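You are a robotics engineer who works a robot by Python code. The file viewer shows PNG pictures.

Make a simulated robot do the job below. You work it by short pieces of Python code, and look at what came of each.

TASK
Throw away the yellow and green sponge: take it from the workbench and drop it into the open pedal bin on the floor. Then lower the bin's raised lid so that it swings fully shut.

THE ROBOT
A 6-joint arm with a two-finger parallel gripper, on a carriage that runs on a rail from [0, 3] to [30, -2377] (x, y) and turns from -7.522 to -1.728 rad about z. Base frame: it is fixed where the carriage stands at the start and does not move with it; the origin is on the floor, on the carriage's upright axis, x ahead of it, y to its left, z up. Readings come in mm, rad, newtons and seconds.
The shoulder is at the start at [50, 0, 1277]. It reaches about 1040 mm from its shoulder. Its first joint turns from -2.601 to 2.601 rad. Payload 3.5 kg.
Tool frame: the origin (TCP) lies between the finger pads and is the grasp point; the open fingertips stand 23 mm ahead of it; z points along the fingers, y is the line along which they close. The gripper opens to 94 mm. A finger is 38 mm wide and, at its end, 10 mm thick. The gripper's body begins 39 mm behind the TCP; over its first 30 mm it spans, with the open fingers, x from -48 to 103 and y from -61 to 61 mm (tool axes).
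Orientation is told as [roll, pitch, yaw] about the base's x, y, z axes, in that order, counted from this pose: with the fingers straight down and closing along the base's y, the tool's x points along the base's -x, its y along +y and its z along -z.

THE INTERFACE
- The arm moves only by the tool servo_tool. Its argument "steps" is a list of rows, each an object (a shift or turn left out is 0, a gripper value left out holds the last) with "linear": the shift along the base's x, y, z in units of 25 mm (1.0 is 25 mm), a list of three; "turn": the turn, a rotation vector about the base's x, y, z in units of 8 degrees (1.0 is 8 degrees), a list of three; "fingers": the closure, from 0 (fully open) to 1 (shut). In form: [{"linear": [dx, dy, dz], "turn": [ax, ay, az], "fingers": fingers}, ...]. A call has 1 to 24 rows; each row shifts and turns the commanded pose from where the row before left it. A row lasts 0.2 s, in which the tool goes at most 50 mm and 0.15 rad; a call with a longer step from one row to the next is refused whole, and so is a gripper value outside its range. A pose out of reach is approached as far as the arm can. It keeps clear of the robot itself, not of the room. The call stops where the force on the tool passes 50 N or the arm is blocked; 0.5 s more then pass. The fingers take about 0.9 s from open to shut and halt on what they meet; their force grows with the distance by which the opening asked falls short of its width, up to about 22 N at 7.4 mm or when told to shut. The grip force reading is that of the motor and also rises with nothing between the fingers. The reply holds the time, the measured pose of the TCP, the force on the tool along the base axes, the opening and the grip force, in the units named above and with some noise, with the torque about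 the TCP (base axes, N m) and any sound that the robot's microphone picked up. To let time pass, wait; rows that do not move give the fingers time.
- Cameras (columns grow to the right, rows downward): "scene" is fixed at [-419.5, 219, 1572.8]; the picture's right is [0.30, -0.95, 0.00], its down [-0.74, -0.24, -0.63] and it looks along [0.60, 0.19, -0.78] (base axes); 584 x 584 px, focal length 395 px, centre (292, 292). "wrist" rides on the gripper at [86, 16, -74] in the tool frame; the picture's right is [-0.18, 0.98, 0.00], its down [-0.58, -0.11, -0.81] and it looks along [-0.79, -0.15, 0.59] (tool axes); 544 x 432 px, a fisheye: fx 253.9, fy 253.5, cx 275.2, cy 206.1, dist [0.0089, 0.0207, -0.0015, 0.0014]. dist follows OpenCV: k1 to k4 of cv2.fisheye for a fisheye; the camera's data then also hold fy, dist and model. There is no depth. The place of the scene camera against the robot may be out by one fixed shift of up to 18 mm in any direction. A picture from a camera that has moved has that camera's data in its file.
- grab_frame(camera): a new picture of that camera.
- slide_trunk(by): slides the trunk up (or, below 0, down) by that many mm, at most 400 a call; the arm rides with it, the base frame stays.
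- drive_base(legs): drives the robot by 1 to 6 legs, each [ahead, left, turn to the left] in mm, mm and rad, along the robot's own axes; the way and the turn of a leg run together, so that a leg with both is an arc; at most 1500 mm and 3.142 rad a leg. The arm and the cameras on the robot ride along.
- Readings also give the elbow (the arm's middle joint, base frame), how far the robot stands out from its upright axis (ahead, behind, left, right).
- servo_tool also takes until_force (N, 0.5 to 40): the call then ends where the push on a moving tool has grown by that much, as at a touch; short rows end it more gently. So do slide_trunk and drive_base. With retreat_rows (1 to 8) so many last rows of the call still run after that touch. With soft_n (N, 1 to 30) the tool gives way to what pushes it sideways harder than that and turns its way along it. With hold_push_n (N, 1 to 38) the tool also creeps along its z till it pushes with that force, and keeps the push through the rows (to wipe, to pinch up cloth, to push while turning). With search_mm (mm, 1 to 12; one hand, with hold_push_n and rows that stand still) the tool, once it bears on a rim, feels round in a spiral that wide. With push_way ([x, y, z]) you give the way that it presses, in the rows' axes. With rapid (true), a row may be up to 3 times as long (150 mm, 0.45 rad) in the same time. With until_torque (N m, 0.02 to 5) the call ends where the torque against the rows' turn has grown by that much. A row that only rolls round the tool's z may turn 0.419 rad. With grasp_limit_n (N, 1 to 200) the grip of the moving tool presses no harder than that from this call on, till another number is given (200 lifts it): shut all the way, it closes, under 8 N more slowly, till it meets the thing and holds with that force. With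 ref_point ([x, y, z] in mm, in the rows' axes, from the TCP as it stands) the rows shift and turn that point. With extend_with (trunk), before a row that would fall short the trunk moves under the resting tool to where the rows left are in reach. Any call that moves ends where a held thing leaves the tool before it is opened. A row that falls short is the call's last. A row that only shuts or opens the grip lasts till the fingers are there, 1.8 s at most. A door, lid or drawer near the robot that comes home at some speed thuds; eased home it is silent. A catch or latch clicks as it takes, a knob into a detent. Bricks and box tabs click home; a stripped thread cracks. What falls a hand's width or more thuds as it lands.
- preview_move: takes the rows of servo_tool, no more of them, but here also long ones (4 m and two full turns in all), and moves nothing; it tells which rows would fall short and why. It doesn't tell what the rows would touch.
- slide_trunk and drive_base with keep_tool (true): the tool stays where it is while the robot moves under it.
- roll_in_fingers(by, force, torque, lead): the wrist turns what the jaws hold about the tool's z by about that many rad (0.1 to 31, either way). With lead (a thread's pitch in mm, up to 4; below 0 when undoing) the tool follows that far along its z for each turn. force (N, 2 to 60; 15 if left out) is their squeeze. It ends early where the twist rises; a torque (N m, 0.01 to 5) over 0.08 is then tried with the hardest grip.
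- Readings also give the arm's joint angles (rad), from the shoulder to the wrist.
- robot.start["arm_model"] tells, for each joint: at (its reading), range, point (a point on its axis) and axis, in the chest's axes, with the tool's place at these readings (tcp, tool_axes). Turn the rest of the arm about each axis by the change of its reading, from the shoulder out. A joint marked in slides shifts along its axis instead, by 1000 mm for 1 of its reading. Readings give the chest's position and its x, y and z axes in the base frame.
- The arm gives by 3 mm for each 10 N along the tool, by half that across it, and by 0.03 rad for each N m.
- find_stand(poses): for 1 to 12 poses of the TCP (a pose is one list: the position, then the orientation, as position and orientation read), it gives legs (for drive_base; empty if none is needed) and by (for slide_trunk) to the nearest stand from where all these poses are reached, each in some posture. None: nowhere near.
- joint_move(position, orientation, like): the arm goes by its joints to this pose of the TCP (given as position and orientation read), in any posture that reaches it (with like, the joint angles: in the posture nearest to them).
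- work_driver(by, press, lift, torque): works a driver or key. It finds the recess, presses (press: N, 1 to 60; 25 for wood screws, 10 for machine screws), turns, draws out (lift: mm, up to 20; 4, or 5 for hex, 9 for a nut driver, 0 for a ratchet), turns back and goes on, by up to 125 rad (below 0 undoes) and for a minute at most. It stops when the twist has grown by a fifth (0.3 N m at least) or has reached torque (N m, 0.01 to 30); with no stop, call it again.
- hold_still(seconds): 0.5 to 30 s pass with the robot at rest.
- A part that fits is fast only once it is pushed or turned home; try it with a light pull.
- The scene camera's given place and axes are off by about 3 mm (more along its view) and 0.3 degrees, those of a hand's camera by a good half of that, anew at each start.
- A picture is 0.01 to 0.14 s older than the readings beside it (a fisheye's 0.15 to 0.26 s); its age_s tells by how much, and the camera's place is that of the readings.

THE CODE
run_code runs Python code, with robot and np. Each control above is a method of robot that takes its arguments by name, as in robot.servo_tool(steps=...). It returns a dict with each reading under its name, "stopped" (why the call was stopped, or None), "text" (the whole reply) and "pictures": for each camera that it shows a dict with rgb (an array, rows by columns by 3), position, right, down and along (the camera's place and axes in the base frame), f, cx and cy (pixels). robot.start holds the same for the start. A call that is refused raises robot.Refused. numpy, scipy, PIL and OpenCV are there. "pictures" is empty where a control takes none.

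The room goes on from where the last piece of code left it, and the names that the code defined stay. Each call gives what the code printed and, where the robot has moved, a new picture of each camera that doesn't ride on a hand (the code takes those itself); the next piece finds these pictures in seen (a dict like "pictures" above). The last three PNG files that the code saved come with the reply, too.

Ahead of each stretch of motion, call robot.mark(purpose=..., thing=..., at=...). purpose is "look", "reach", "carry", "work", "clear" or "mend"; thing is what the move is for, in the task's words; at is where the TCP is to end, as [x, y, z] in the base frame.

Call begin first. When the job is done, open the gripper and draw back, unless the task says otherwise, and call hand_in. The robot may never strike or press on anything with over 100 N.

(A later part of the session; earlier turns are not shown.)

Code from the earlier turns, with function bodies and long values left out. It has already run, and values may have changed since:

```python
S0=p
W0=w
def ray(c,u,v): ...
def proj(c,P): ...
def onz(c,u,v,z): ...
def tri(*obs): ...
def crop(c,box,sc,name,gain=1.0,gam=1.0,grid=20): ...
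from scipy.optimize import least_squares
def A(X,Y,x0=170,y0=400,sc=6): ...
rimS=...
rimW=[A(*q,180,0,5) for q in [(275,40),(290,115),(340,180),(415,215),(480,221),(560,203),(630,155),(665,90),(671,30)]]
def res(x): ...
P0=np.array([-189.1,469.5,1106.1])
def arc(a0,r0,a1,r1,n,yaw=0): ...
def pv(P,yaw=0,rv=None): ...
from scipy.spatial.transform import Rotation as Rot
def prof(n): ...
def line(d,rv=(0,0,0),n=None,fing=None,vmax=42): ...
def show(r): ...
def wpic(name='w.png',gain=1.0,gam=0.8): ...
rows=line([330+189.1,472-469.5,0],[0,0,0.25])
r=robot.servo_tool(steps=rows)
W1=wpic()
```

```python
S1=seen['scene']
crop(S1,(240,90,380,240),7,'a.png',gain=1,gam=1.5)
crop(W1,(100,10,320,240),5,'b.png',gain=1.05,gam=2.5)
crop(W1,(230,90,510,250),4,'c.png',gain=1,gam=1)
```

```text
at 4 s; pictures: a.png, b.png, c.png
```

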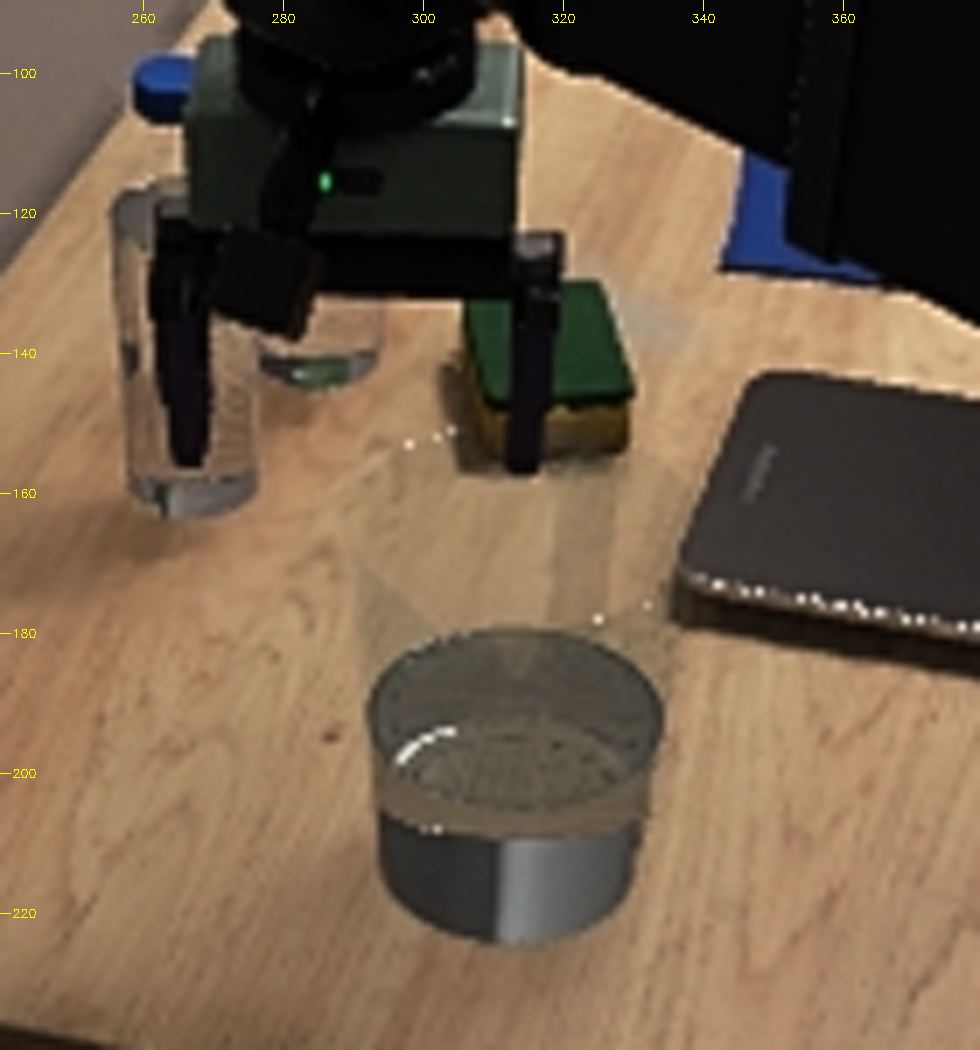

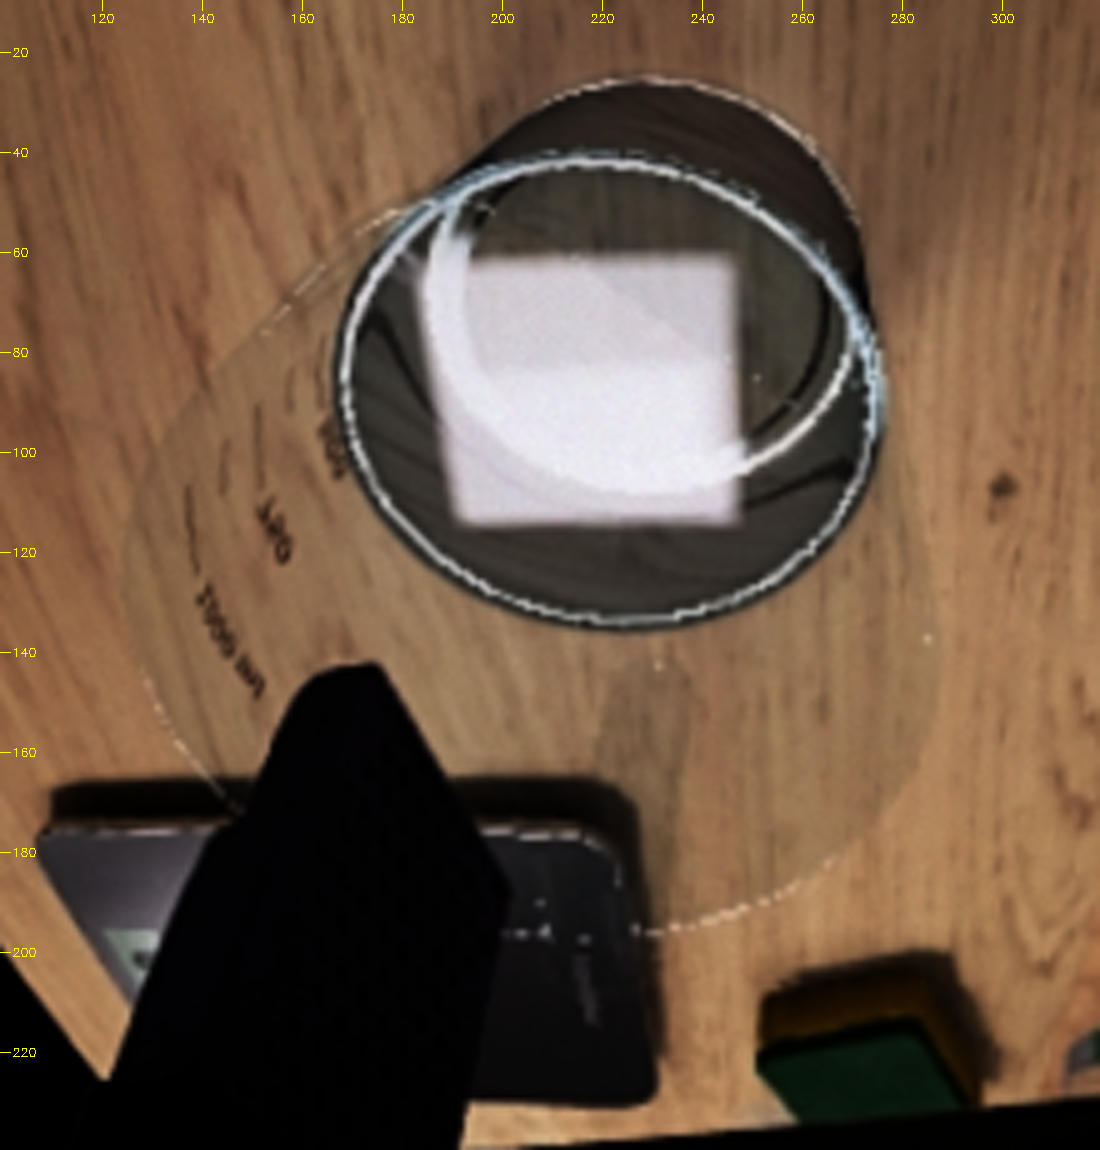

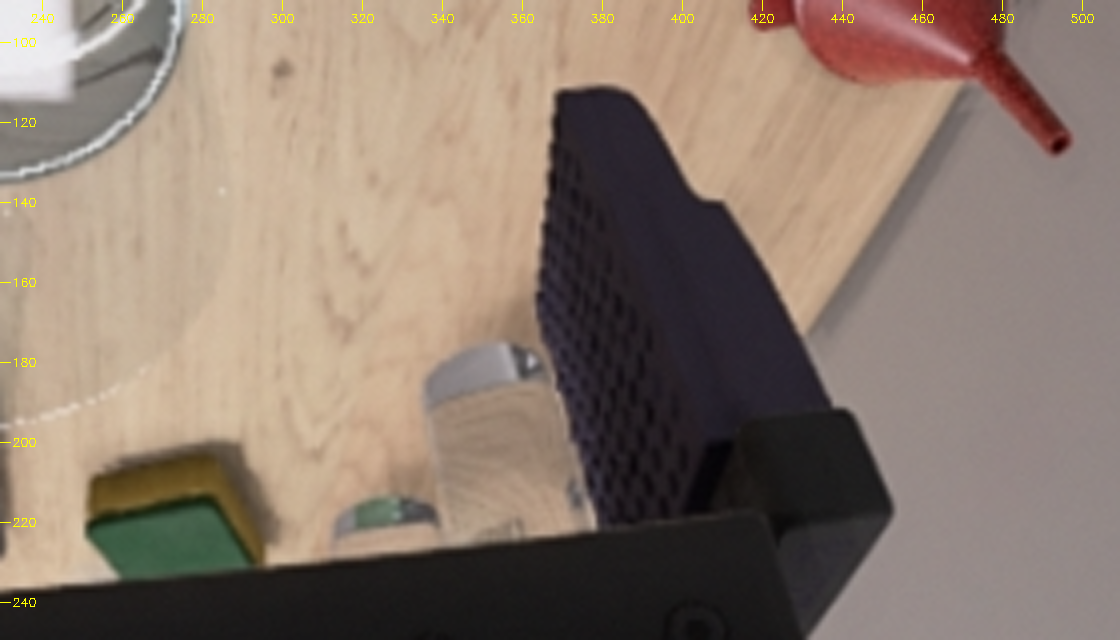

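```python
a=lambda X,Y:A(X,Y,240,90,7); b=lambda X,Y:A(X,Y,100,10,5); c_=lambda X,Y:A(X,Y,230,90,4)
sb=lambda X,Y:A(X,Y,220,250,6); wc=lambda X,Y:A(X,Y,190,60,5); s0b=lambda X,Y:A(X,Y,230,50,6)
pairs=[('knot',a(330,737),W1,b(1003,487)),
('funnel tip',(203.3,167.5),W1,c_(1059,146)),
('sponge top near-left',s0b(475,583),W1,c_(212,498)),
('sponge top near-right',s0b(602,577),W1,c_(88,523)),
('crate bottom L',sb(345,465),W0,wc(645,325)),
('crate bottom R',sb(740,553),W0,wc(355,365)),
('crate top L',sb(325,368),W0,wc(672,388)),
('crate top R',sb(765,478),W0,wc(335,437)),
('legL',sb(137,760),W0,wc(718,53)),
('legR',sb(822,952),W0,wc(220,140)),
('strip a',A(511,408),W0,A(522,43,180,0,5)),
('strip b',A(540,409),W0,A(497,50,180,0,5)),
]
# robot features (fingertip centres)
def toolpt(r,q):
    R=Rot.from_euler('xyz',r['orientation']).as_matrix()@np.diag([-1,1,-1.]); return np.array(r['position'])+R@np.array(q,float)
r1=r
tips=[(toolpt(r1,(19,52,23)),a(188,466)),(toolpt(r1,(19,-52,23)),a(522,473)),
      (toolpt(robot.start,(19,-52,23)),A(690,925,70,180,5)),(toolpt(robot.start,(19,52,23)),A(358,826,70,180,5))]
def shifted(c,x):
    d=dict(c); d['position']=c['position']+x[:3]; R=Rot.from_rotvec(x[3:6]).as_matrix()
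    for k in('right','down','along'): d[k]=R@c[k]
    return d
def resid(x):
    Sx=shifted(S0,x); out=[]
    for n,su,Wc,wu in pairs:
        o1,d1=ray(Sx,*su);o2,d2=ray(Wc,*wu);nn=np.cross(d1,d2);nn/=np.linalg.norm(nn)
        P,_=tri((Sx,*su),(Wc,*wu)); out.append((o1-o2)@nn/(np.linalg.norm(P-o1)/395))
    for P,uv in tips: out+=list((proj(Sx,P)-uv))
    for c,pts in((Sx,rimS),(W0,rimW)):
        for u,v in pts:
            P=onz(c,u,v,x[8]); out.append((np.hypot(P[0]-x[6],P[1]-x[7])-x[9])/4)
    out+=list(x[:3]/12)+list(x[3:6]/0.005)
    return np.array(out)
f=least_squares(resid,[0,0,0,0,0,0,-120,455,330,120],x_scale=[1,1,1,.001,.001,.001,1,1,1,1]); print(f.x.round(4)); print(f.fun.round(1))
SX=f.x[:6]; SC=shifted(S0,SX)
for n,su,Wc,wu in pairs: print(n,tri((SC,*su),(Wc,*wu)))
jS=[a(*q) for q in [(409,444),(437,437),(451,430),(598,619),(648,605),(345,500),(360,570),(660,460)]]
jW=[b(*q) for q in [(400,210),(330,260),(265,330),(125,560),(147,683),(185,750),(240,808),(545,932),(640,931),(730,915),(830,863),(930,640)]]
def res2(x):
    return [np.hypot(*(onz(c,u,v,x[2])[:2]-x[:2]))-x[3] for c,pts in((SC,jS),(W1,jW)) for u,v in pts]
g=least_squares(res2,[400,430,1050,60]);print(g.x,g.fun.round(1))
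```

```text
[-4.428400e+00  4.317000e+00 -1.242900e+00  2.000000e-03  7.300000e-03
  6.000000e-04 -1.380167e+02  4.573450e+02  3.544044e+02  1.185540e+02]
[ 0.7 -0.8  0.2 -0.2  1.3 -0.8 -0.4 -0.2 -0.7 -0.1 -0.1 -0.4 -0.1 -0.
 -0.6  0.4 -0.1 -0.2  0.4 -0.  -0.1  0.2  0.4  0.  -0.1 -0.  -0.1 -0.3
 -0.2 -0.   0.3  0.2  0.  -0.4  0.1  0.4  0.  -0.3 -0.2  0.3  0.  -0.2
 -0.4  0.4 -0.1  0.4  1.5  0.1]
knot (array([412.7, 508.5, 897.1]), [1.0, 1.0])
funnel tip (array([335.8, 704.7, 993.4]), [1.0, 1.0])
sponge top near-left (array([591.5, 500.1, 940.2]), [0.3, 0.3])
sponge top near-right (array([635.4, 447. , 927.3]), [0.2, 0.2])
crate bottom L (array([390.3, 552.8, 265.3]), [2.6, 2.6])
crate bottom R (array([419.3, 288.4, 232.2]), [1.6, 1.6])
crate top L (array([400.6, 566.1, 349.5]), [0.7, 0.7])
crate top R (array([399.2, 280.3, 356.3]), [0.4, 0.4])
legL (array([245.1, 666.4,  38.5]), [1.6, 1.6])
legR (array([266. , 174. ,  13.6]), [0.2, 0.2])
strip a (array([-77.8, 486.2,  25.4]), [0.3, 0.3])
strip b (array([-79. , 465.2,  50.3]), [0.8, 0.8])
[ 354.634383    421.37992436 1045.81957821   59.91800823] [-0.7 -2.5 -0.7 -1.8  0.3  0.  -0.2  0.   5.6  1.7 -2.8 -2.1 -0.7  0.1
  0.4  1.2  1.4  2.   1.  -2.3]
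at 4 s; pictures: none, as the robot has not moved
```

```python
ZB=897
C=np.array([onz(SC,*s0b(*q),ZB+33) for q in [(457,484),(575,478),(605,580),(475,587)]]);print(C.round(),C.mean(0))
for n,base,top,wpx in [('blue',s0b(225,660),s0b(208,303),19),('white',s0b(333,548),s0b(327,201),17)]:
    B=onz(SC,*base,ZB); o,d=ray(SC,*top); t=((B-o)[:2]@d[:2])/(d[:2]@d[:2]); T=o+t*d
    print(n,B.round(),T.round(),'dia',wpx*((B-o)@SC['along'])/395)
print('W blue near',onz(W1,*c_(490,345),ZB).round(),'W white near',onz(W1,*c_(388,497),ZB).round())
print('bench edge',[onz(SC,*q,ZB).round() for q in [(172,222),(300,249),(383,266)]])
for z in (1100,1140,1170): print(z,[onz(SC,*q,z).round() for q in [(370,320),(426,334),(400,194),(420,197),(420,283)]])
print([onz(SC,*q,1100).round() for q in [(363,357),(409,367)]])
```

```text
[[694. 540. 930.]
 [718. 483. 930.]
 [629. 444. 930.]
 [604. 504. 930.]] [661.5372032  492.52111166 930.        ]
blue [556. 619. 897.] [ 556.  617. 1075.] dia 57.056651855351
white [670. 600. 897.] [ 671.  600. 1073.] dia 53.837402498461245
W blue near [535. 613. 897.] W white near [648. 594. 897.]
bench edge [array([218., 755., 897.]), array([224., 414., 897.]), array([229., 214., 897.])]
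1100 [array([ -79.,  217., 1100.]), array([ -79.,  138., 1100.]), array([ 228.,  217., 1100.]), array([ 230.,  180., 1100.]), array([  14.,  156., 1100.])]
1140 [array([-108.,  218., 1140.]), array([-108.,  145., 1140.]), array([ 173.,  218., 1140.]), array([ 175.,  184., 1140.]), array([ -23.,  162., 1140.])]
1170 [array([-130.,  218., 1170.]), array([-130.,  150., 1170.]), array([ 131.,  218., 1170.]), array([ 133.,  186., 1170.]), array([ -51.,  166., 1170.])]
[array([-142.,  215., 1100.]), array([-138.,  154., 1100.])]
at 4 s; pictures: none, as the robot has not moved
```

```python
cur=np.array([330.,472,1106.1])
tgt=np.array([661,491,1106.1])
rows=line(tgt-cur,[0,0,0.14],fing=0.1)
print(robot.preview_move(steps=rows)['text'])
robot.mark(purpose='reach',thing='yellow and green sponge',at=tgt.tolist())
r=robot.servo_tool(steps=rows); show(r); r2=r
W2=wpic()
crop(W2,(170,0,400,170),5,'b.png')
```

```text
every row is in reach
stopped None
time 6.6
position [661.2, 489.3, 1105.9]
orientation [0.004, -0.001, 0.389]
wrist_force [0.0, -0.4, -0.7]
width 84.8
gripper_force 0.0
joint angles [-0.675, 0.0, 0.192, 0.192, 0.003, -1.569, 0.286]
trunk travel left (down, up) [-802.0, 168.0]
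at 7 s; pictures: scene, w.png, b.png
```

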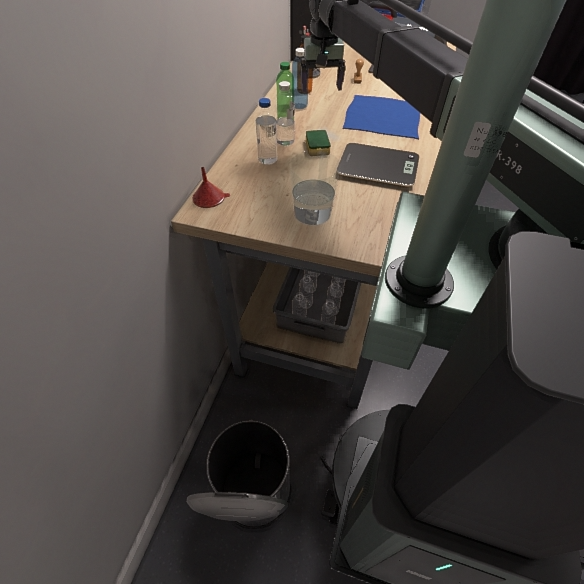

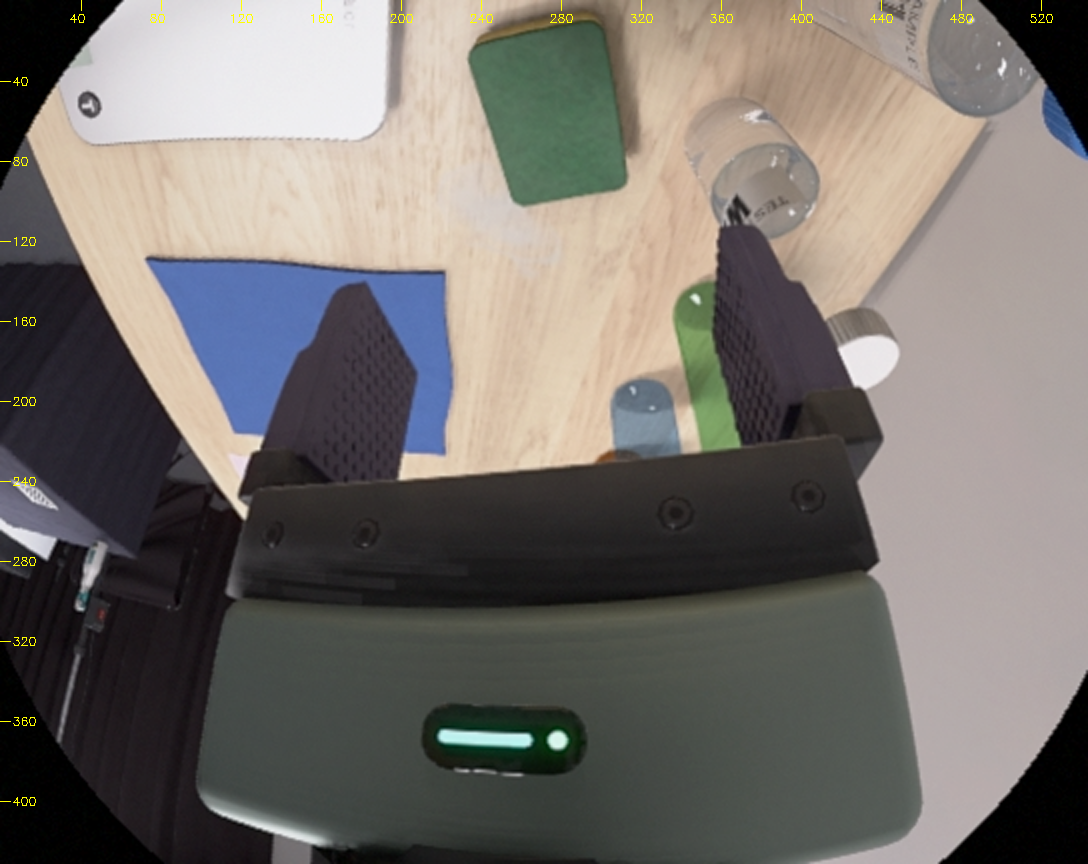

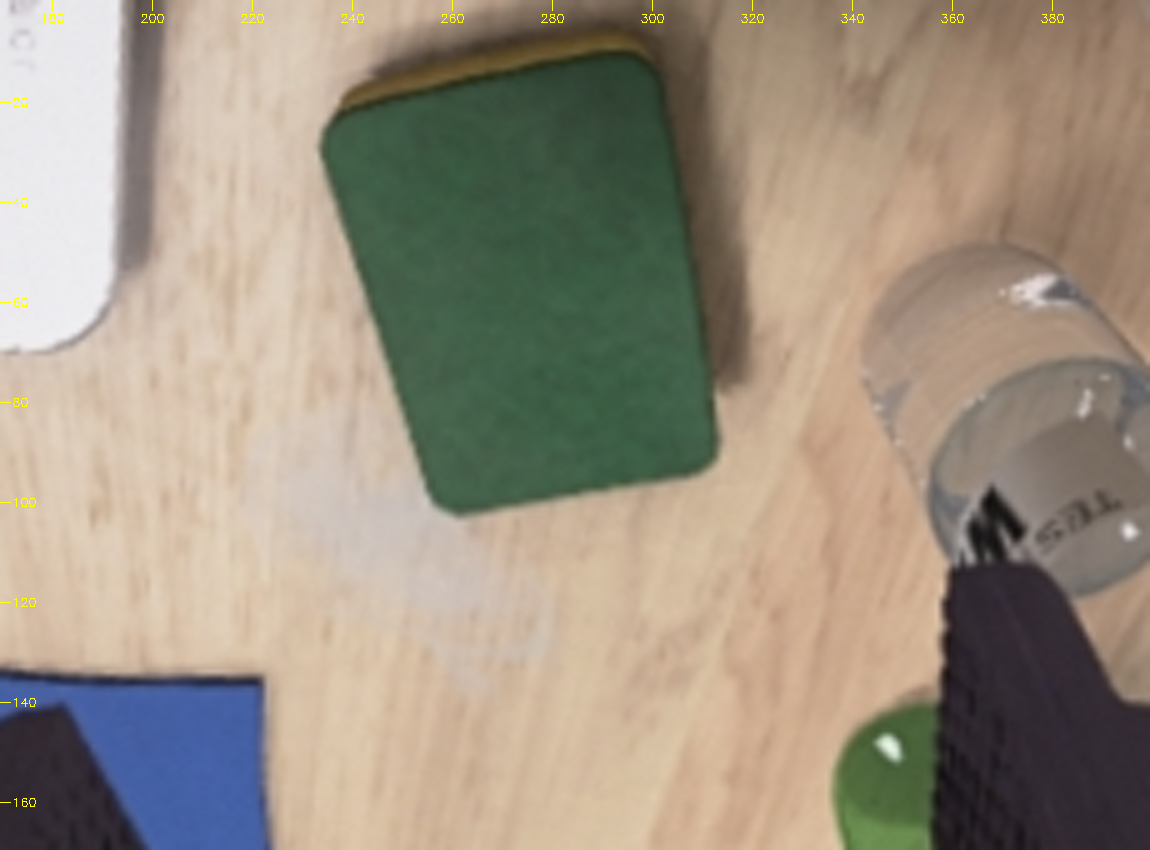

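```python
e=lambda X,Y:A(X,Y,170,0,5)
cw=[e(*q) for q in [(311,118),(653,42),(724,470),(437,523)]]  # near-right, near-left, far-left, far-right
cs=[s0b(*q) for q in [(606,582),(474,589),(456,483),(575,477)]]
T=[tri((SC,*s_),(W2,*w_)) for s_,w_ in zip(cs,cw)]; print(T)
print(tri((W1,*c_(214,495)),(W2,*cw[1])),tri((W1,*c_(84,522)),(W2,*cw[0])))
Rt=Rot.from_euler('z',0.389).as_matrix()
def loc(P): return (Rt.T@(np.array(P)-r2['position'])).round(1)
for z in (928,933): print(z,[loc(onz(W2,*q,z))[:2] for q in cw])
P=tri((SC,*s0b(327,201)),(W2,434,180));print('white cap',P,loc(P[0]))
print('white base',[loc(onz(W2,*e(*q),ZB)) for q in [(862,350),(900,272),(985,245)]])
print('laptop',[loc(onz(W2,*e(*q),ZB+18)) for q in [(118,100),(112,290)]])
```

```text
[(array([639.2, 445.1, 923.1]), [0.5, 0.5]), (array([612.1, 505.3, 923.8]), [0.9, 0.9]), (array([699.3, 542.3, 927.7]), [0.7, 0.7]), (array([727.5, 484.3, 925.6]), [0.6, 0.6])]
(array([612.1, 503.7, 924.7]), [0.7, 0.7]) (array([639.1, 444.9, 924.2]), [0.1, 0.1])
928 [array([-38.1, -32.1]), array([-40.3,  32.3]), array([55.5, 35.2]), array([ 58.1, -29.8])]
933 [array([-39. , -31.1]), array([-41.2,  32. ]), array([52.7, 34.9]), array([ 55.3, -28.9])]
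white cap (array([ 658.9,  596.3, 1079.9]), [1.4, 1.4]) [ 38.5  99.9 -26. ]
white base [array([  43.7,   73.2, -208.9]), array([  24.3,   82.9, -208.9]), array([  18.8,  103. , -208.9])]
laptop [array([ -50.5,  -70.8, -190.9]), array([ -10.6,  -86.6, -190.9])]
at 7 s; pictures: none, as the robot has not moved
```

```python
ang=2.0406; ax=np.array([np.cos(ang),np.sin(ang),0]); nn=np.array([-np.sin(ang),np.cos(ang),0]); O=np.array([50,0,1277.4])
def lineres(w_,h_,uv):
    o,d=ray(SC,*uv); Q=O+w_*nn+np.array([0,0,h_]); m=np.cross(d,ax); m/=np.linalg.norm(m); return (o-Q)@m
for name,ft,nt,nb in [('stage2',(290,194),(290,213),(290,265.5)),('stage1',(360,178),(362,208),(360,266)),('housing',(450,172),(450,209),(450,266))]:
    g=least_squares(lambda x:[lineres(-x[0],x[1],ft),lineres(x[0],x[1],nt),lineres(x[0],-x[2],nb)],[40,50,50]); print(name,g.x.round())
aa=0.675
for n,P in dict(jug=(355,421),handle=(455,450),blue=(558,617)).items():
    d=np.array(P)-[50,0]; print(n,'radial',round(d@[np.cos(aa),np.sin(aa)]),'lateral',round(d@[-np.sin(aa),np.cos(aa)]))
```

```text
stage2 [15. 35. 42.]
stage1 [24. 40. 47.]
housing [31. 31. 61.]
jug radial 501 lateral 138
handle radial 597 lateral 98
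blue radial 782 lateral 164
at 7 s; pictures: none, as the robot has not moved
```

```python
print('cloth corner',tri((SC,*s0b(678,470)),(W2,*e(263,680))))
robot.mark(purpose='reach',thing='yellow and green sponge',at=[661,490,927])
r=robot.slide_trunk(by=-179); show(r)
W3=wpic()
```

```text
cloth corner (array([804.7, 444.7, 895.7]), [0.2, 0.2])
stopped None
time 9.0
position [660.1, 490.4, 926.0]
orientation [0.001, -0.002, 0.387]
wrist_force [0.2, -0.7, 0.3]
width 84.8
gripper_force 0.0
joint angles [-0.675, 0.0, 0.192, 0.192, 0.002, -1.567, 0.286]
trunk travel left (down, up) [-623.0, 347.0]
at 9 s; pictures: scene, w.png
```

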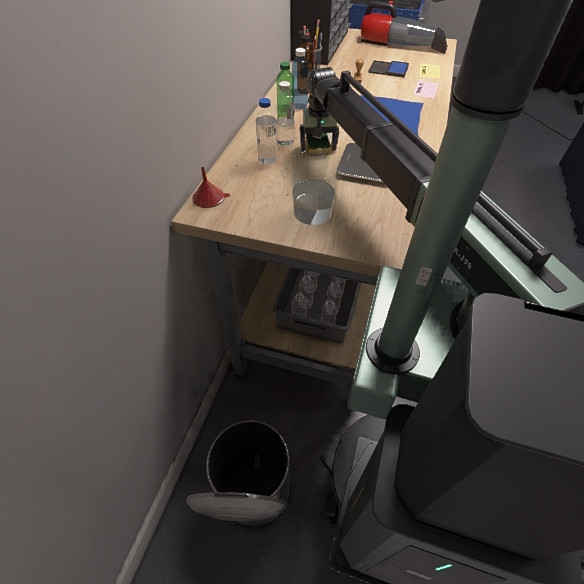

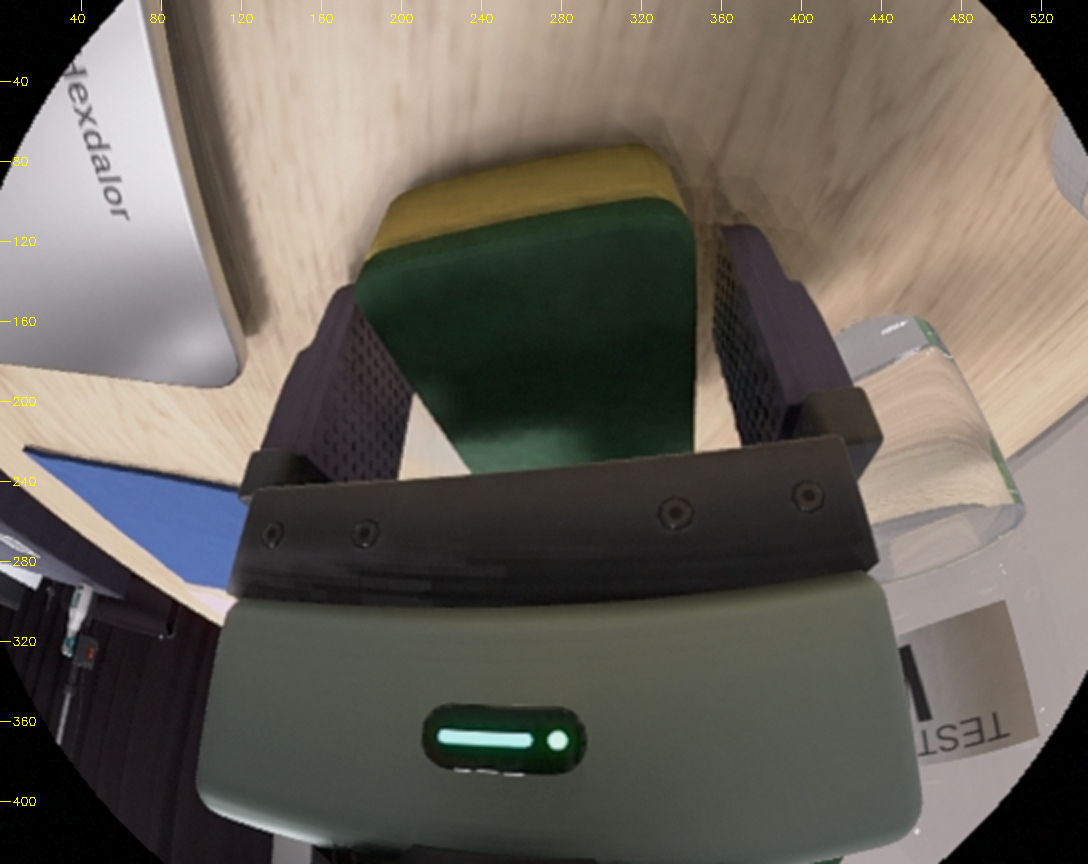

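```python
r=robot.servo_tool(steps=[{'fingers':1.0}],grasp_limit_n=10); show(r)
W4=wpic()
```

```text
stopped None
time 11.2
position [661.7, 488.9, 925.6]
orientation [0.001, -0.002, 0.387]
wrist_force [-1.0, 0.3, 1.1]
width 51.9
gripper_force 7.7
joint angles [-0.675, 0.0, 0.192, 0.192, 0.002, -1.567, 0.286]
trunk travel left (down, up) [-623.0, 347.0]
at 11 s; pictures: scene, w.png
```

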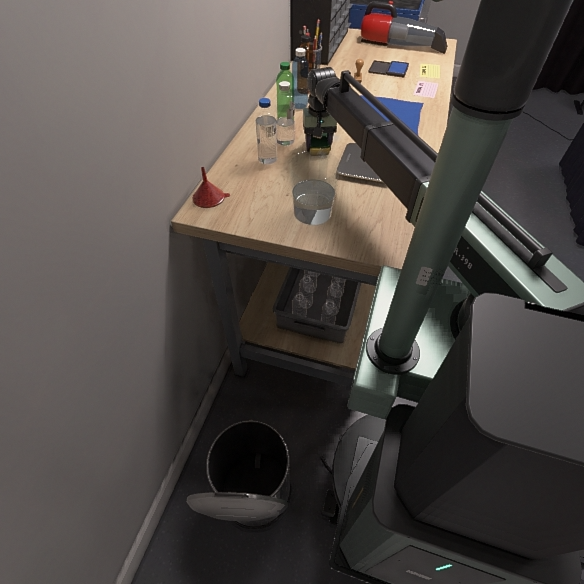

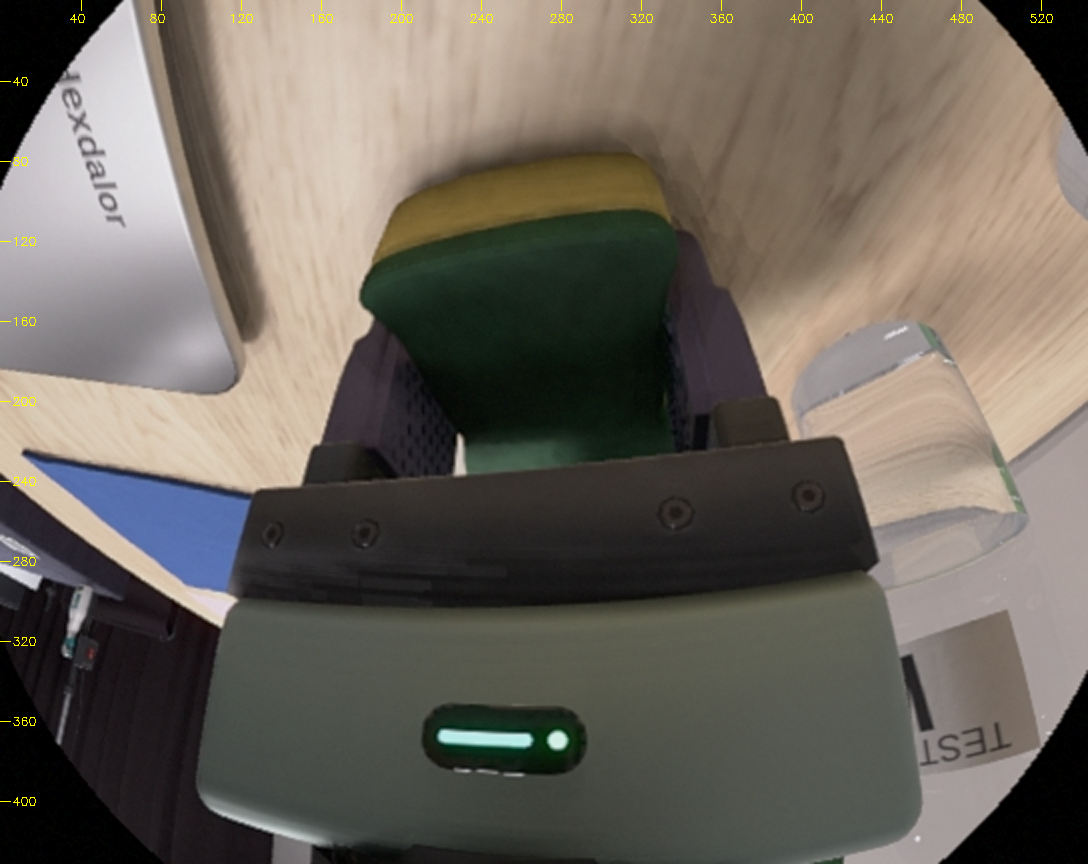

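```python
robot.mark(purpose='carry',thing='yellow and green sponge',at=[661,490,1116])
r=robot.slide_trunk(by=190); show(r)
W5=wpic()
for z in (560,580,600,620): print('lid top',z,onz(SC,*A(365,566),z).round(), 'lip ends',onz(SC,*A(272,566),z).round(),onz(SC,*A(462,572),z).round())
for z in (455,475,495): print('lid sides',z,onz(SC,*A(100,598),z).round(),onz(SC,*A(705,625),z).round())
print('strip',[onz(SC,*A(*q),30).round() for q in [(525,408),(531,322)]],[onz(W0,*A(*q,180,0,5),30).round() for q in [(510,46),(527,98)]])
print('far furniture',[onz(W1,*q,0).round() for q in [(35,183),(85,181),(0,183)]])
```

```text
stopped None
time 13.9
position [661.8, 490.1, 1115.4]
orientation [0.001, -0.002, 0.387]
wrist_force [0.0, -0.4, -1.0]
width 47.9
gripper_force 7.5
joint angles [-0.675, 0.0, 0.192, 0.192, 0.002, -1.569, 0.288]
trunk travel left (down, up) [-813.0, 157.0]
lid top 560 [-269.  428.  560.] lip ends [-280.  463.  560.] [-259.  392.  560.]
lid top 580 [-272.  424.  580.] lip ends [-283.  458.  580.] [-263.  388.  580.]
lid top 600 [-275.  420.  600.] lip ends [-285.  453.  600.] [-266.  385.  600.]
lid top 620 [-278.  416.  620.] lip ends [-288.  449.  620.] [-269.  382.  620.]
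lid sides 455 [-298.  552.  455.] [-230.  304.  455.]
lid sides 475 [-301.  546.  475.] [-233.  302.  475.]
lid sides 495 [-303.  540.  495.] [-237.  301.  495.]
strip [array([-76., 477.,  30.]), array([-27., 492.,  30.])] [array([-78., 476.,  30.]), array([-29., 482.,  30.])]
far furniture [array([ 1639., -1722.,     0.]), array([ 1608., -1028.,     0.]), array([ 1640., -2363.,     0.])]
at 14 s; pictures: scene, w.png
```

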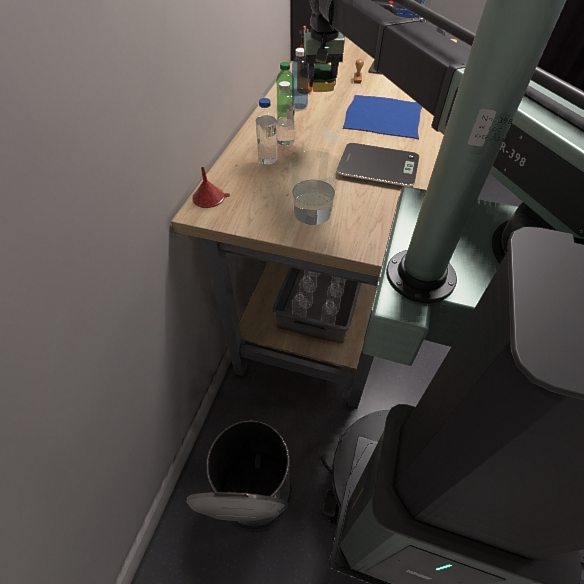

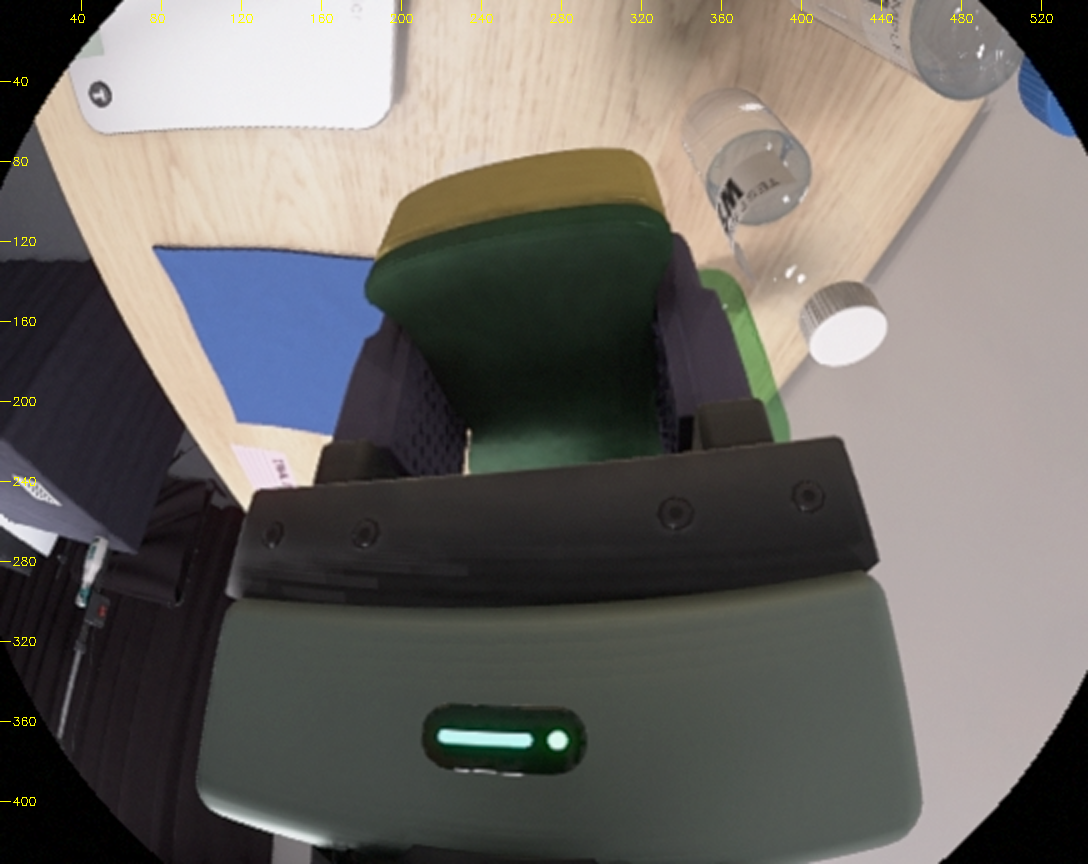

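```python
cur=np.array(r['position']); tgt=np.array([-130,450,cur[2]])
rows=line(tgt-cur,[0,0,1.833-0.388],n=24)
print(robot.preview_move(steps=rows)['text'])
robot.mark(purpose='carry',thing='yellow and green sponge',at=tgt.tolist())
r=robot.servo_tool(steps=rows); show(r)
W6=wpic(gain=1.3,gam=0.7)
```

```text
would fall short: row 16 (row 16: the arm can't take that pose from this posture; short by 10.0 mm and 0.017 rad; another posture of the arm reaches the last pose; with extend_with the robot looks for a place from which the rows are in reach)
stopped None
time 17.3
position [148.5, 464.8, 1115.7]
orientation [-0.003, 0.0, 1.325]
wrist_force [0.0, 0.1, -0.4]
width 47.9
gripper_force 8.9
joint angles [-1.361, 0.0, 0.038, 0.038, -0.003, -1.571, 0.037]
trunk travel left (down, up) [-813.0, 157.0]
at 17 s; pictures: scene, w.png
```

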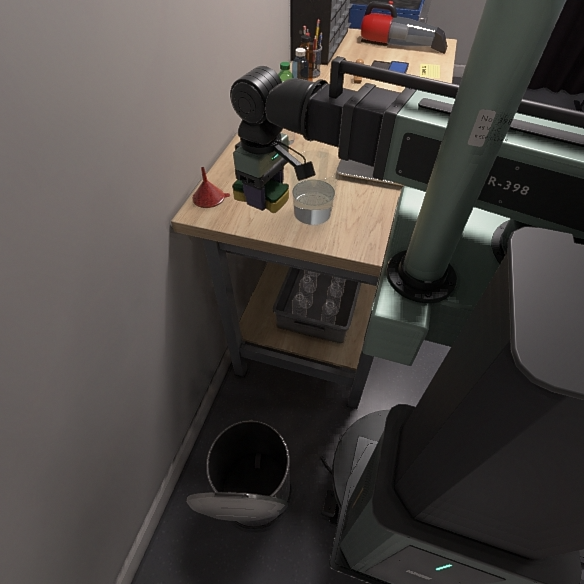

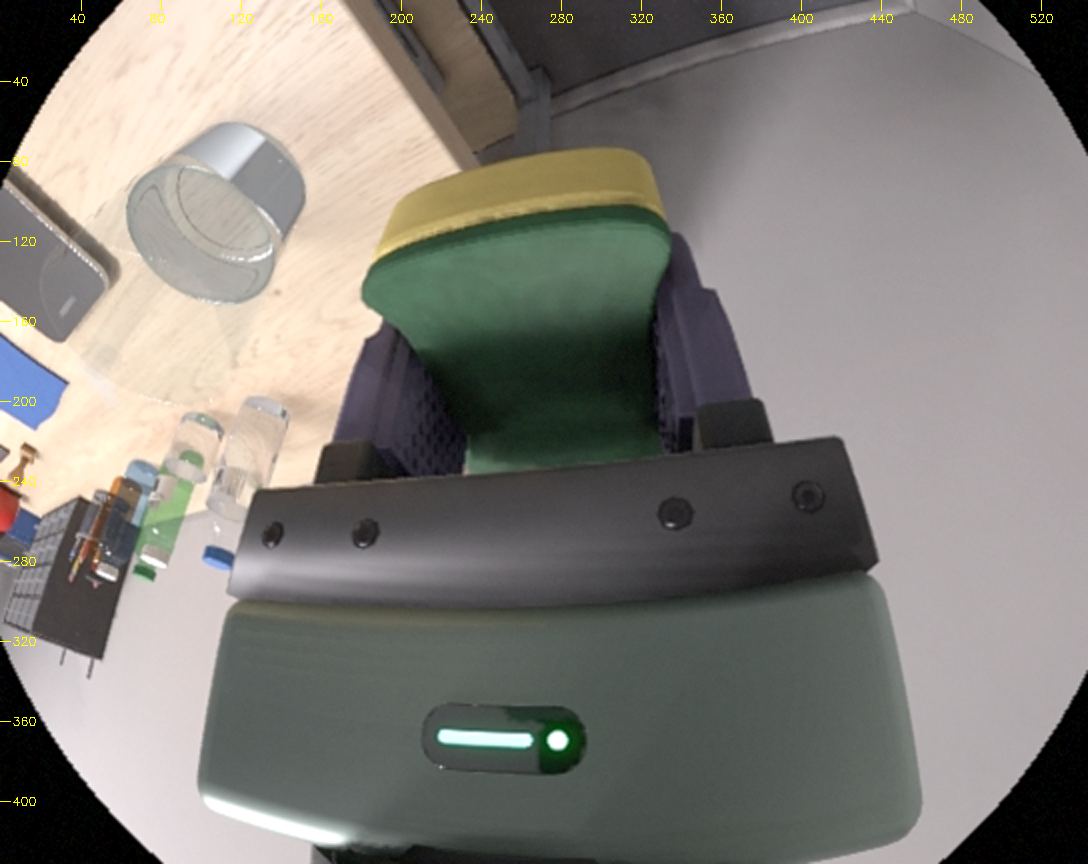

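```python
print(r['text'])
cur=np.array(r['position'])
for tg,yw,n in [((-130,450),1.833,10),((-130,450),1.833,14),((-130,450),1.833,24),((-130,450),1.325,14),((-130,470),1.833,14)]:
    rows=line(np.array([*tg,cur[2]])-cur,[0,0,yw-1.325],n=n); print(tg,yw,n,robot.preview_move(steps=rows)['text'])
r0=np.hypot(cur[0]-50,cur[1]);a0=np.arctan2(cur[1],cur[0]-50)
for n in (8,12):
    print(n,robot.preview_move(steps=arc(a0,r0,np.arctan2(450,-180),np.hypot(450,180),n,1.833-1.325))['text'])
```

```text
time: 17.3
position: [148.5, 464.8, 1115.7]
orientation: [-0.003, 0.0, 1.325]
wrist_force: [0.0, 0.1, -0.4]
ft_torque: [0.0, 0.04, -0.02]
width: 47.9
gripper_force: 8.9
joint angles: [-1.361, 0.0, 0.038, 0.038, -0.003, -1.571, 0.037]
elbow: [126.7, 367.9, 1287.9]
out of reach, approached as far as the arm can: row 15 (row 15: the arm can't take that pose from this posture; short by 11.0 mm and 0.017 rad)
joints allow a turn about the tool's z of: [2.967, -2.967]
trunk travel left (down, up): [-813.0, 157.0]
robot x, y, heading: [-2.5, -0.7, -0.001]
stands out: [219.0, 287.0, 515.0, 2589.0]
chest position: [-0.9, -0.2, 1287.0]
chest axes: [[1.0, -0.0001, -0.0002], [0.0001, 1.0, -0.0001], [0.0002, 0.0001, 1.0]]
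(-130, 450) 1.833 10 every row is in reach
(-130, 450) 1.833 14 would fall short: row 12 (row 12: the arm can't take that pose from this posture; short by 18.0 mm and 0.035 rad; no clear posture reaches the last pose from here; with extend_with the robot looks for a place from which the rows are in reach)
(-130, 450) 1.833 24 would fall short: row 12 (row 12: the arm can't take that pose from this posture; short by 15.0 mm and 0.035 rad; no clear posture reaches the last pose from here; with extend_with the robot looks for a place from which the rows are in reach)
(-130, 450) 1.325 14 would fall short: row 12 (row 12: the arm can't take that pose from this posture; short by 18.0 mm and 0.0 rad; no clear posture reaches the last pose from here; with extend_with the robot looks for a place from which the rows are in reach)
(-130, 470) 1.833 14 would fall short: row 12 (row 12: the arm can't take that pose from this posture; short by 18.0 mm and 0.035 rad; no clear posture reaches the last pose from here; with extend_with the robot looks for a place from which the rows are in reach)
8 every row is in reach
12 would fall short: row 12 (row 12: the arm can't take that pose from this posture; short by 24.0 mm and 0.035 rad; no clear posture reaches the last pose from here; with extend_with the robot looks for a place from which the rows are in reach)
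at 17 s; pictures: scene
```

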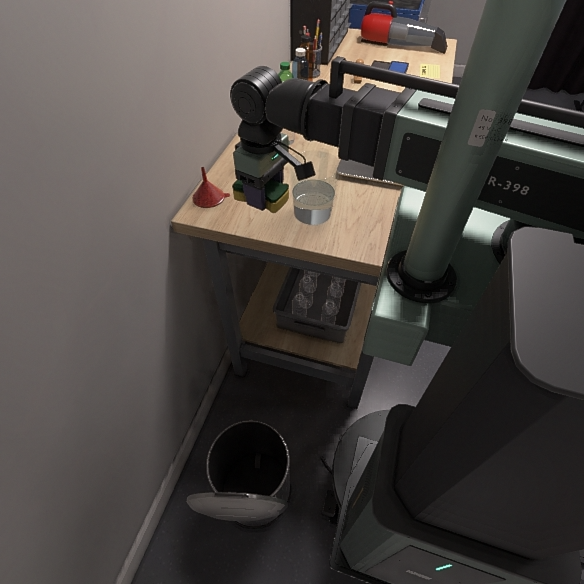

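```python
def go(rows,**kw):
    t=robot.preview_move(steps=rows)['text']
    if 'every row is in reach' not in t:
        print('NOT RUN:',t); return None
    r=robot.servo_tool(steps=rows,**kw); show(r)
    if 'out of reach' in r['text']: print(r['text'])
    return r
tgt=np.array([-130,450,cur[2]])
rows=line(tgt-cur,[0,0,1.833-1.325],n=10)
robot.mark(purpose='carry',thing='yellow and green sponge',at=tgt.tolist())
r=go(rows)
W6=wpic(gain=1.3,gam=0.7)
```

```text
stopped None
time 18.1
position [99.4, 462.4, 1116.6]
orientation [-0.001, 0.003, 1.413]
wrist_force [-0.5, 0.8, -0.3]
width 47.9
gripper_force 7.9
joint angles [-1.464, 0.0, 0.033, 0.033, 0.0, -1.574, 0.052]
trunk travel left (down, up) [-813.0, 157.0]
time: 18.1
position: [99.4, 462.4, 1116.6]
orientation: [-0.001, 0.003, 1.413]
wrist_force: [-0.5, 0.8, -0.3]
ft_torque: [0.0, -0.02, 0.03]
width: 47.9
gripper_force: 7.9
joint angles: [-1.464, 0.0, 0.033, 0.033, 0.0, -1.574, 0.052]
elbow: [87.0, 363.5, 1287.3]
out of reach, approached as far as the arm can: row 3 (row 3: the arm can't take that pose from this posture; short by 20.0 mm and 0.035 rad)
joints allow a turn about the tool's z of: [2.967, -2.967]
trunk travel left (down, up): [-813.0, 157.0]
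robot x, y, heading: [-2.5, -0.7, -0.001]
stands out: [219.0, 287.0, 512.0, 2589.0]
chest position: [-1.2, -0.3, 1287.0]
chest axes: [[1.0, 0.0, 0.0001], [0.0, 1.0, 0.0], [-0.0001, 0.0, 1.0]]
at 18 s; pictures: scene, w.png
```

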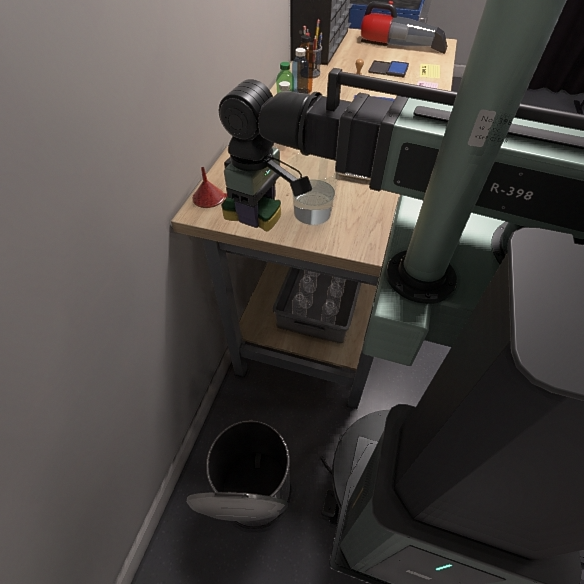

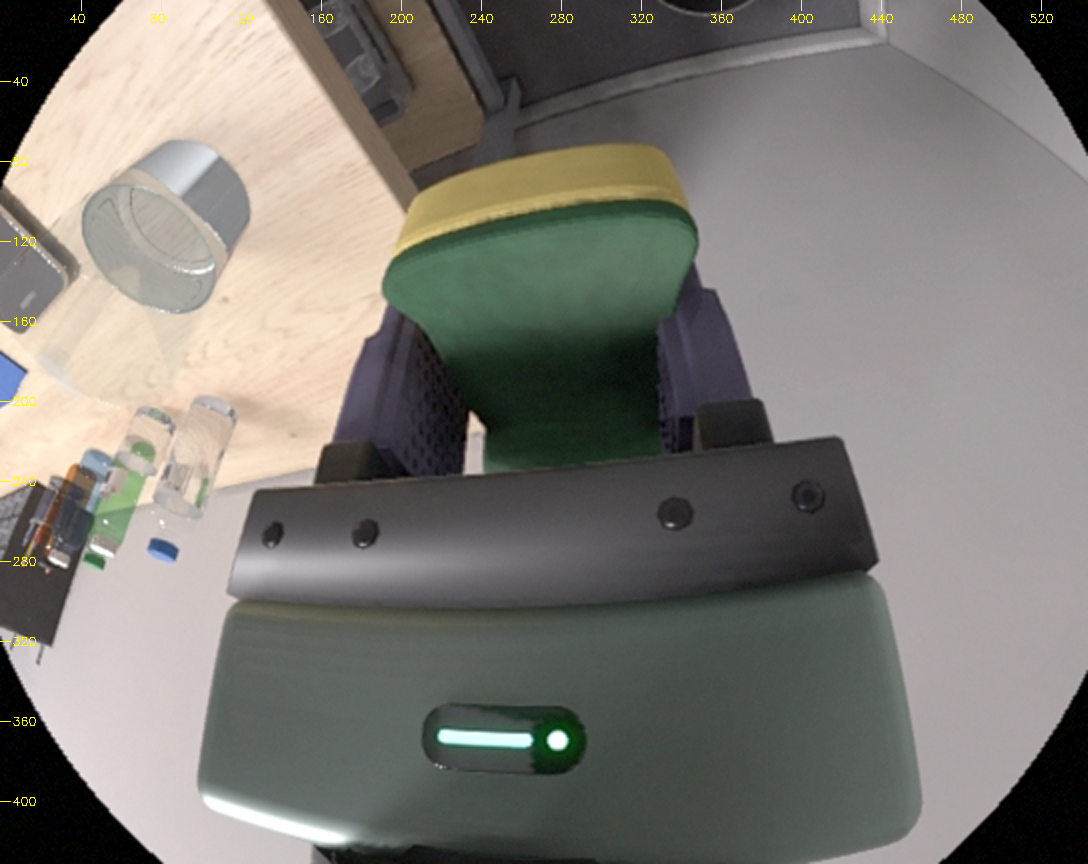

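```python
import re
cur=np.array(r['position']); tgt=np.array([-130,450,cur[2]])
def short(t): return 'ok' if 'every row' in t else re.sub(r"the arm can't take that pose from this posture; ",'',t)[17:70]
for dz in np.arange(-5,5.1,1):
    out=[]
    for n in (8,24):
        rows=line(tgt-cur,[0,0,1.833-1.413],n=n); rows[0]['linear'][2]+=dz/25
        out.append(short(robot.preview_move(steps=rows)['text']))
    print(dz,out)
```

```text
-5.0 [' row 1 (row 1: short by 10.0 mm and 0.017 rad; no cle', ' row 1 (row 1: short by 6.0 mm and 0.0 rad; no clear ']
-4.0 [' row 1 (row 1: short by 10.0 mm and 0.017 rad; no cle', ' row 1 (row 1: short by 5.0 mm and 0.0 rad; no clear ']
-3.0 [' row 1 (row 1: short by 9.0 mm and 0.017 rad; no clea', ' row 1 (row 1: short by 4.0 mm and 0.0 rad; no clear ']
-2.0 [' row 5 (row 5: short by 37.0 mm and 0.07 rad; no clea', ' row 5 (row 5: short by 10.0 mm and 0.017 rad; no cle']
-1.0 ['ok', 'ok']
0.0 ['ok', 'ok']
1.0 ['ok', 'ok']
2.0 ['ok', ' row 14 (row 14: short by 13.0 mm and 0.017 rad; no c']
3.0 [' row 1 (row 1: short by 9.0 mm and 0.017 rad; no clea', ' row 1 (row 1: short by 4.0 mm and 0.0 rad; no clear ']
4.0 [' row 1 (row 1: short by 10.0 mm and 0.017 rad; no cle', ' row 1 (row 1: short by 5.0 mm and 0.0 rad; no clear ']
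5.0 [' row 1 (row 1: short by 14.0 mm and 0.017 rad; no cle', ' row 1 (row 1: short by 6.0 mm and 0.0 rad; no clear ']
at 18 s; pictures: scene
```

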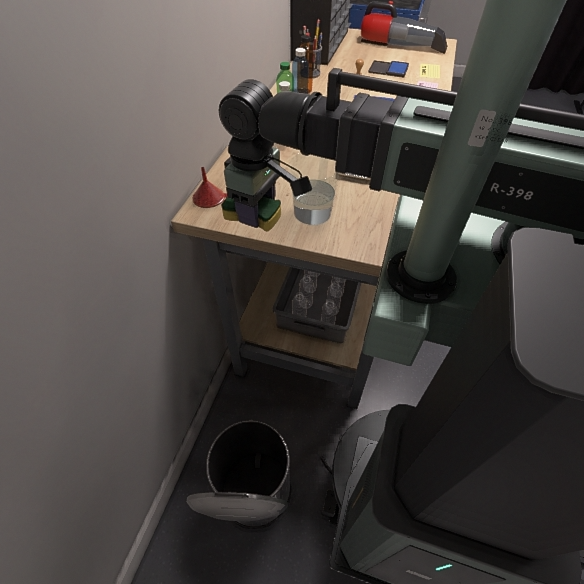

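```python
rows=line(tgt-cur,[0,0,1.833-1.413],n=10)
robot.mark(purpose='carry',thing='yellow and green sponge',at=tgt.tolist())
r=go(rows)
W6=wpic(gain=1.3,gam=0.7)
```

```text
stopped None
time 20.5
position [-129.0, 449.8, 1116.2]
orientation [0.001, 0.006, 1.838]
wrist_force [0.3, 0.3, 0.2]
width 47.9
gripper_force 8.3
joint angles [-1.951, 0.0, 0.042, 0.042, 0.0, -1.574, 0.113]
trunk travel left (down, up) [-813.0, 157.0]
at 20 s; pictures: scene, w.png
```

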